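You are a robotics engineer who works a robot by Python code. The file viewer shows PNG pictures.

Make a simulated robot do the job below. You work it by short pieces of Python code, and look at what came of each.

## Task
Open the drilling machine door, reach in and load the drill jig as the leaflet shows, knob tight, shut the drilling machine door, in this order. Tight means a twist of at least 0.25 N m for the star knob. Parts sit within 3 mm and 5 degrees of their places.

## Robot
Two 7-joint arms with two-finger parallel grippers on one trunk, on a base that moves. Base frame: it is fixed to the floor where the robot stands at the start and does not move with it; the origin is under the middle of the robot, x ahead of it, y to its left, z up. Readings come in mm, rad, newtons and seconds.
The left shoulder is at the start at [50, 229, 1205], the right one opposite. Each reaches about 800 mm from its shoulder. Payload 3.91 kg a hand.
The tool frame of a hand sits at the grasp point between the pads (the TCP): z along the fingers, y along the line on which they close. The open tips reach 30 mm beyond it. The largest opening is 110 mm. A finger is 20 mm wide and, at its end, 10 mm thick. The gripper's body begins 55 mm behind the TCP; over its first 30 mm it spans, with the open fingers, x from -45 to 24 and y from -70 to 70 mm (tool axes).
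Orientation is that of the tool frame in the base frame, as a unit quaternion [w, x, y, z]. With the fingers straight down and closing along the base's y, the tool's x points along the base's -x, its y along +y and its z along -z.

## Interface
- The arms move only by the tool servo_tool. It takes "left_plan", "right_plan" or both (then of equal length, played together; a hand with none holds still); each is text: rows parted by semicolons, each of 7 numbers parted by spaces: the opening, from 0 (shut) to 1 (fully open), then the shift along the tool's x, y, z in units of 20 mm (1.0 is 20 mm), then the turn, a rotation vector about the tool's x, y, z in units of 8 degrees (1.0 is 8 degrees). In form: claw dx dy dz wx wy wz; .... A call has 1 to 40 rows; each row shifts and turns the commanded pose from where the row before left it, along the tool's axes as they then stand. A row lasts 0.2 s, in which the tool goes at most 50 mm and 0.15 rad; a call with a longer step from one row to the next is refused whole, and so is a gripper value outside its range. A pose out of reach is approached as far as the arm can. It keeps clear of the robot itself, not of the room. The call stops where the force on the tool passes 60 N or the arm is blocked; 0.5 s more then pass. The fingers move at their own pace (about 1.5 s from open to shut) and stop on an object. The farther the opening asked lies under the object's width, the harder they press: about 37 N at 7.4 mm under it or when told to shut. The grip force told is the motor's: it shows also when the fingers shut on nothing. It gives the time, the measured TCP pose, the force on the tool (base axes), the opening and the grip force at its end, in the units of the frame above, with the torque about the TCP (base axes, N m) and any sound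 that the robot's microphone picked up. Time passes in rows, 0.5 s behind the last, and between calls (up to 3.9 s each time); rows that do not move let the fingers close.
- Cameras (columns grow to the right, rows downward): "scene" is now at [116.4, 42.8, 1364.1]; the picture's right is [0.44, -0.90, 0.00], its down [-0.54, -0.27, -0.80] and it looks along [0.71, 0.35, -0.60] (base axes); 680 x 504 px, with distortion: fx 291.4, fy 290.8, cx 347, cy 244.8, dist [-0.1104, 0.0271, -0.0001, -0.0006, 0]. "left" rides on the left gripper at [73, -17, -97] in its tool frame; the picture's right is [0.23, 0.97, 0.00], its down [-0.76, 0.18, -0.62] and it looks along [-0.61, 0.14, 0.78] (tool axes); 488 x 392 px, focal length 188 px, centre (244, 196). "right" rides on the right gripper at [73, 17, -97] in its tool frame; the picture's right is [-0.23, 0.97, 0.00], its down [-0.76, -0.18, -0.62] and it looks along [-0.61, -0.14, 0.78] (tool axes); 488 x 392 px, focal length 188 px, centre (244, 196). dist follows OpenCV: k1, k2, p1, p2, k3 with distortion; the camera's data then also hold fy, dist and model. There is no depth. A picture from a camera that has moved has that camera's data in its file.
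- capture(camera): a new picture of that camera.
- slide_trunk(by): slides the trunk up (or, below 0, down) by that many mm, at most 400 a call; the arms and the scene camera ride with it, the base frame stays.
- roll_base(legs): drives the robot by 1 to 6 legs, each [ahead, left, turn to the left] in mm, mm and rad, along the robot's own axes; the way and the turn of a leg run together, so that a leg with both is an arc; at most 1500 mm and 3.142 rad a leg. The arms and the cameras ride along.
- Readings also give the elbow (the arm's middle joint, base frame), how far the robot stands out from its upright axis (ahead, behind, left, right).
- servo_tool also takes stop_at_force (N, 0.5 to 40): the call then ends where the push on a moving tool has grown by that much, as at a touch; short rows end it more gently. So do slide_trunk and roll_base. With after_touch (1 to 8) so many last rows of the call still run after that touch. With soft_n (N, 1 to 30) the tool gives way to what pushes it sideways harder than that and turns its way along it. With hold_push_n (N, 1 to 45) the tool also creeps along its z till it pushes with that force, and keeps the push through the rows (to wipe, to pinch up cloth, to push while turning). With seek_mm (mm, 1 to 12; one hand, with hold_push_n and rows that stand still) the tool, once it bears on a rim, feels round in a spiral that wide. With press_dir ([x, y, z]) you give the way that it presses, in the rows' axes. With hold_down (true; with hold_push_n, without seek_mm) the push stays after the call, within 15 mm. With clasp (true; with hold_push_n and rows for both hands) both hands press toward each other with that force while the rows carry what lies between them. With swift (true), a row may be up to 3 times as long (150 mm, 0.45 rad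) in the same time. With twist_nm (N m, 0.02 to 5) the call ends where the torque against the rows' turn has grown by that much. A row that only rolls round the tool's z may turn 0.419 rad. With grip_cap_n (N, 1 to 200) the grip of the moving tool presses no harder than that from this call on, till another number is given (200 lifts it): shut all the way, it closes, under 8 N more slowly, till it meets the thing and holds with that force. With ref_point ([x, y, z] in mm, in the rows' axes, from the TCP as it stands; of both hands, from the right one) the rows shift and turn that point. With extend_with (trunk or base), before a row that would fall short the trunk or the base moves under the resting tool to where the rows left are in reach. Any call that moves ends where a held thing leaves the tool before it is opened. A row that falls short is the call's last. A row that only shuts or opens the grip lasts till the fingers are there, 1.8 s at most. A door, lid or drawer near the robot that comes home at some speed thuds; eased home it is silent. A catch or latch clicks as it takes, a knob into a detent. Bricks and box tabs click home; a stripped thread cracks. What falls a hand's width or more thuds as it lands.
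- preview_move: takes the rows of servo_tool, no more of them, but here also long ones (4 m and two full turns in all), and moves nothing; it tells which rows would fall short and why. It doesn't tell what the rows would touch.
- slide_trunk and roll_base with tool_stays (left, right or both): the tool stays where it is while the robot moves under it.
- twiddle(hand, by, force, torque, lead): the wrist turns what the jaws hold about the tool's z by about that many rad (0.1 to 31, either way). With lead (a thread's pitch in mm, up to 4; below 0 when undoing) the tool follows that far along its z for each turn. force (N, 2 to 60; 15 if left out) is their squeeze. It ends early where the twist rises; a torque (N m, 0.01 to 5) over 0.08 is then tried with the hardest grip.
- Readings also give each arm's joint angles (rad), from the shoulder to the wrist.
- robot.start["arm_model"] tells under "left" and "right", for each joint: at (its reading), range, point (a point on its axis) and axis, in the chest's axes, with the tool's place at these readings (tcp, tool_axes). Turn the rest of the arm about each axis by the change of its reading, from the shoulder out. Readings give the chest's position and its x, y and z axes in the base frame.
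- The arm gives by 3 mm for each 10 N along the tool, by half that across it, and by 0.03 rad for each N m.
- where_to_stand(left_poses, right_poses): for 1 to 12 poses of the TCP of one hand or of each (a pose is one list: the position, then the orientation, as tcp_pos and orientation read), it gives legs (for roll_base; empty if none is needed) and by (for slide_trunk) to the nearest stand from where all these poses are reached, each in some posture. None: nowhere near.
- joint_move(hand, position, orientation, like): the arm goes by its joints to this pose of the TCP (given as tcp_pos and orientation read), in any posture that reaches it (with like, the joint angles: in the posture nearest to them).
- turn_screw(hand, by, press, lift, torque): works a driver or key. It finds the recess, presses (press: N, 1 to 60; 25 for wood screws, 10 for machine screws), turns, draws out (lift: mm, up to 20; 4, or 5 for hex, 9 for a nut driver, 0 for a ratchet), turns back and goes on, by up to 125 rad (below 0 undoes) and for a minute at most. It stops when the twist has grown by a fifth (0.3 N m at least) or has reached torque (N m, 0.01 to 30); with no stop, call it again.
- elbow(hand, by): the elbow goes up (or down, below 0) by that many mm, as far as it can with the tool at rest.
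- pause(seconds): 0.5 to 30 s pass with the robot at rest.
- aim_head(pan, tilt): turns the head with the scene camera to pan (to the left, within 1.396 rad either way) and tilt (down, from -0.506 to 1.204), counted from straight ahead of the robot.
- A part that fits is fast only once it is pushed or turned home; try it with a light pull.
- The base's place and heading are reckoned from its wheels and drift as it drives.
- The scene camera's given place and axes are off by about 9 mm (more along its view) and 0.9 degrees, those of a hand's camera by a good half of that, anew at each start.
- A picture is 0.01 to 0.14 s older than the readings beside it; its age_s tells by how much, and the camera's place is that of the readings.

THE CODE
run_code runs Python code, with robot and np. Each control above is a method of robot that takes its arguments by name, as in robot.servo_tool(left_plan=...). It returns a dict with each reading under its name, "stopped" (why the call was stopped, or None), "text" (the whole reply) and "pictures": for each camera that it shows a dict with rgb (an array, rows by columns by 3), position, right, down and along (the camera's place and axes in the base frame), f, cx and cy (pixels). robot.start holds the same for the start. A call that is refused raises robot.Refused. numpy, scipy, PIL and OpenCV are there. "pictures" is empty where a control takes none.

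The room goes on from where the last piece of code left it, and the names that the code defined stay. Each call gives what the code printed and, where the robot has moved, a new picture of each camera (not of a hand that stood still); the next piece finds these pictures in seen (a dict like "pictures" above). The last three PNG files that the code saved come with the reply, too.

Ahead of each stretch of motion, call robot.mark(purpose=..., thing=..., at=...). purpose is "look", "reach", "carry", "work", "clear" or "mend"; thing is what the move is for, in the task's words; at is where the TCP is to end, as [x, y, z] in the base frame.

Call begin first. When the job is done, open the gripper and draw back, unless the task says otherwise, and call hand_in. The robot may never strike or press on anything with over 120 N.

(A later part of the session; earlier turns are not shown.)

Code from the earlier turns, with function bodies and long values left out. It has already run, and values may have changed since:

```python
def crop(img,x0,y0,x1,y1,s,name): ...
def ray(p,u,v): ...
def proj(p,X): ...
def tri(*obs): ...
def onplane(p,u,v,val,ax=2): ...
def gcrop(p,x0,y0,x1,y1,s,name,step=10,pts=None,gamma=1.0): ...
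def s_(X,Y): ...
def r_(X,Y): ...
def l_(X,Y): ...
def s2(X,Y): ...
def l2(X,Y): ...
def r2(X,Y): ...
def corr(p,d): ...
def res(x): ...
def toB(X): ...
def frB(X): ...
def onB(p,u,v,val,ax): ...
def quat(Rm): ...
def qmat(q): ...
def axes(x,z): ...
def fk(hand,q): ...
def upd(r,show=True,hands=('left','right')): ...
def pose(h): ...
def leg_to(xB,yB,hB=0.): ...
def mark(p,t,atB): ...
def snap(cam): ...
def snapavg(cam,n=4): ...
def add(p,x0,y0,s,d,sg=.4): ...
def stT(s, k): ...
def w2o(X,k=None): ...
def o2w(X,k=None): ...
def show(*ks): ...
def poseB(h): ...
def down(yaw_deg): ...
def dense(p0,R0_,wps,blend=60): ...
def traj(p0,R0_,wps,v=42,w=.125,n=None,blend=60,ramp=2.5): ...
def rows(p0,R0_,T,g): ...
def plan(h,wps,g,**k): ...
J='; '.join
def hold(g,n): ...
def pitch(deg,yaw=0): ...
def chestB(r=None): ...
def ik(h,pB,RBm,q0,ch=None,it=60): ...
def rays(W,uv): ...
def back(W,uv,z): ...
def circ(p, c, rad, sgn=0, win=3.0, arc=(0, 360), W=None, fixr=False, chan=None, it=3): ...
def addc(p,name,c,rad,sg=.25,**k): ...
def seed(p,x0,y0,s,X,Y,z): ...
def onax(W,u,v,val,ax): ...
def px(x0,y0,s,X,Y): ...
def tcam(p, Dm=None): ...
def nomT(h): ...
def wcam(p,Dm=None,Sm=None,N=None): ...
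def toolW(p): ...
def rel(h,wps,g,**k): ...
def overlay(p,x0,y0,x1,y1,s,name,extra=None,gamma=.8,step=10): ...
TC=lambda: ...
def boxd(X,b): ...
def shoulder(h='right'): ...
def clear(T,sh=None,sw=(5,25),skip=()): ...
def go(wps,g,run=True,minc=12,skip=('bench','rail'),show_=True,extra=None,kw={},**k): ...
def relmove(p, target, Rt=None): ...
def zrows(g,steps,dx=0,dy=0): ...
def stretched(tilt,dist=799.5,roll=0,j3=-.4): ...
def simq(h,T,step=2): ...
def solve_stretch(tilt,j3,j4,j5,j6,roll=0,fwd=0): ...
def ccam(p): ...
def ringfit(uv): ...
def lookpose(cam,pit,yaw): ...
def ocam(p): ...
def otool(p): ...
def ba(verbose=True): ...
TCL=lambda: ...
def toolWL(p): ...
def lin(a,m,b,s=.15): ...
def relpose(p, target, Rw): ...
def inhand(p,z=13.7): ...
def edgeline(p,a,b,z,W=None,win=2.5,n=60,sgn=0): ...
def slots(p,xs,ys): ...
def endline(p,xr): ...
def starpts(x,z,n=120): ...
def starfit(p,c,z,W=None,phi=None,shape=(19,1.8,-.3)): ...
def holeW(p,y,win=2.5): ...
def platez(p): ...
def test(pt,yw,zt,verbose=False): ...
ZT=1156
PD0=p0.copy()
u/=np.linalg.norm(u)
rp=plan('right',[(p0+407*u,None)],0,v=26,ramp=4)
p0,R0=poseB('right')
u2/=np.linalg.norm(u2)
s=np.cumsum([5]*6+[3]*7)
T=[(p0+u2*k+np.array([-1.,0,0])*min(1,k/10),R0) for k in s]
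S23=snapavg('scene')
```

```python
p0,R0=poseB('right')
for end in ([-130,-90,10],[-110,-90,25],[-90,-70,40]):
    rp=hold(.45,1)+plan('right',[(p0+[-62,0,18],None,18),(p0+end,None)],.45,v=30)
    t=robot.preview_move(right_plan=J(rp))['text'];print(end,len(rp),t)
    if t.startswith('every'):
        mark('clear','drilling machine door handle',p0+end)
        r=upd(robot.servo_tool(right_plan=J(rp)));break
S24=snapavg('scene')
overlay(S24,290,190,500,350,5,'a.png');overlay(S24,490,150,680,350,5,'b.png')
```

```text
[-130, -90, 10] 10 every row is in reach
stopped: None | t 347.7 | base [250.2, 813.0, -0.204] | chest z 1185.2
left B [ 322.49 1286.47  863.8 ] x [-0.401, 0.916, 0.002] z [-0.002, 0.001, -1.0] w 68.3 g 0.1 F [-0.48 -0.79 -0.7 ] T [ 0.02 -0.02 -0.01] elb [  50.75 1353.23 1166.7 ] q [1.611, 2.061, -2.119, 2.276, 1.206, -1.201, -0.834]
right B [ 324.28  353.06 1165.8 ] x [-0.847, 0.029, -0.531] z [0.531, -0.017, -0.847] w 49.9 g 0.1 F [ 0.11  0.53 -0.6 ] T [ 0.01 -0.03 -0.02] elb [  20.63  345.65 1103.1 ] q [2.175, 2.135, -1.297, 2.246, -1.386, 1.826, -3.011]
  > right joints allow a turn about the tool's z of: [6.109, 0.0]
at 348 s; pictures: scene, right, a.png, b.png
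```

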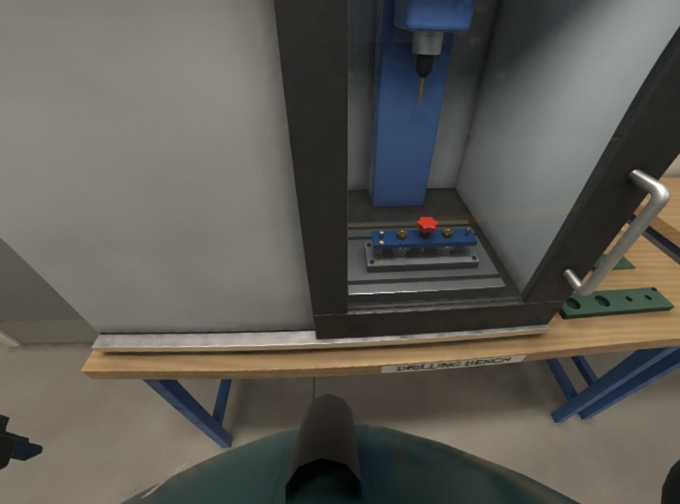

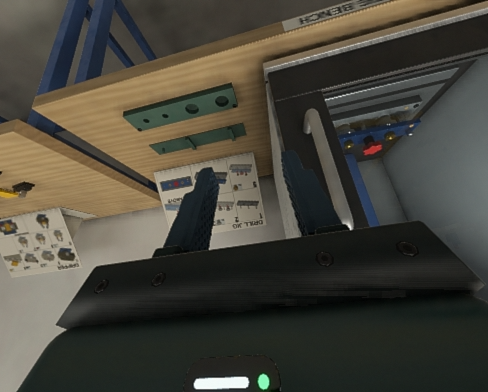

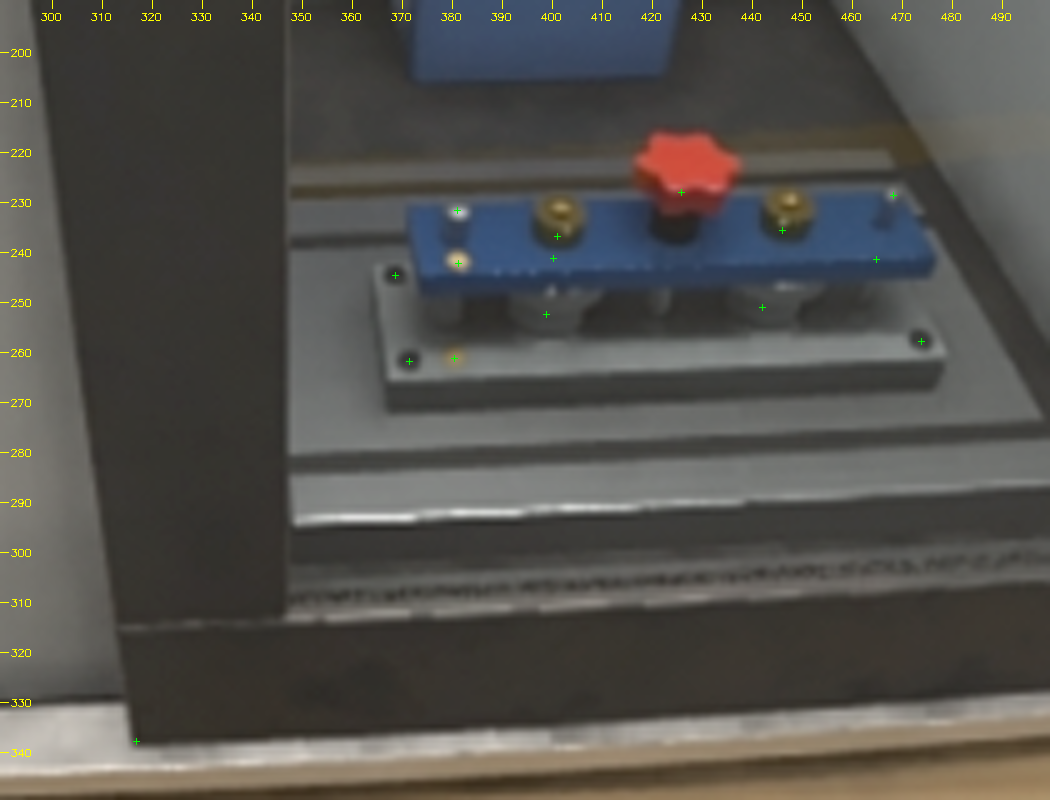

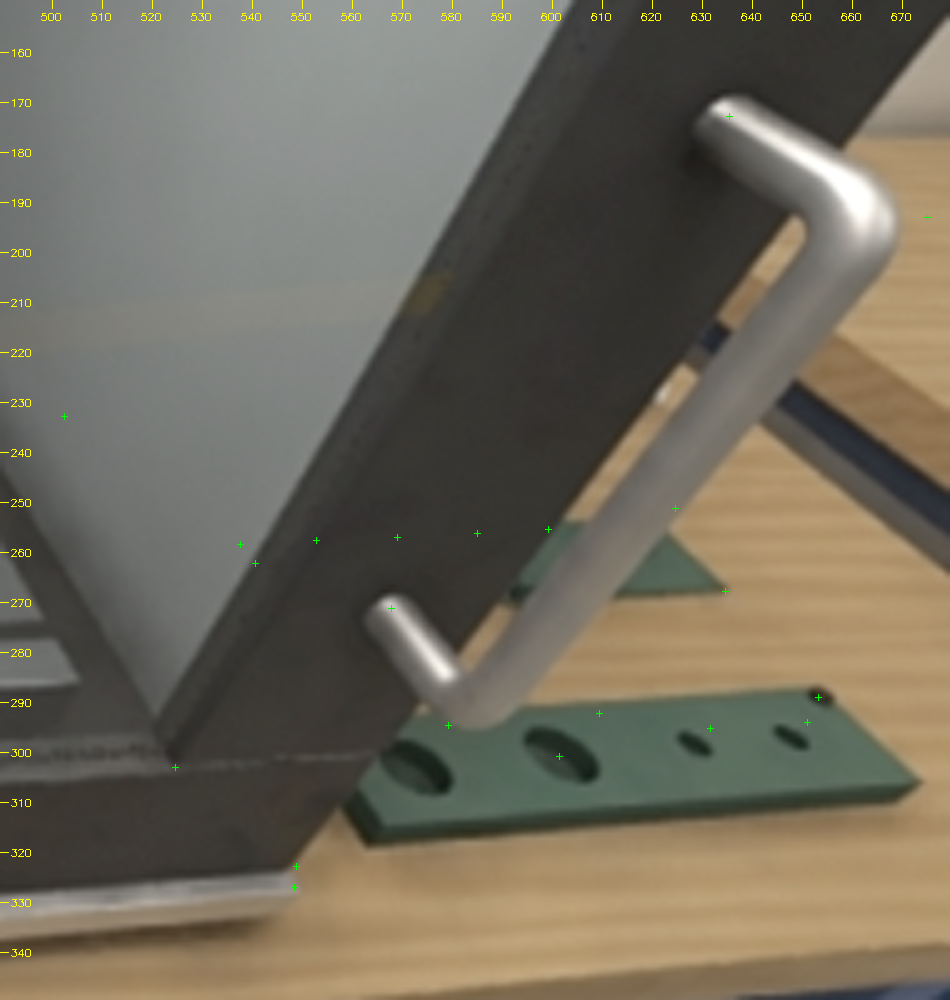

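Request:
hand_in()

```text
Handed in.
```

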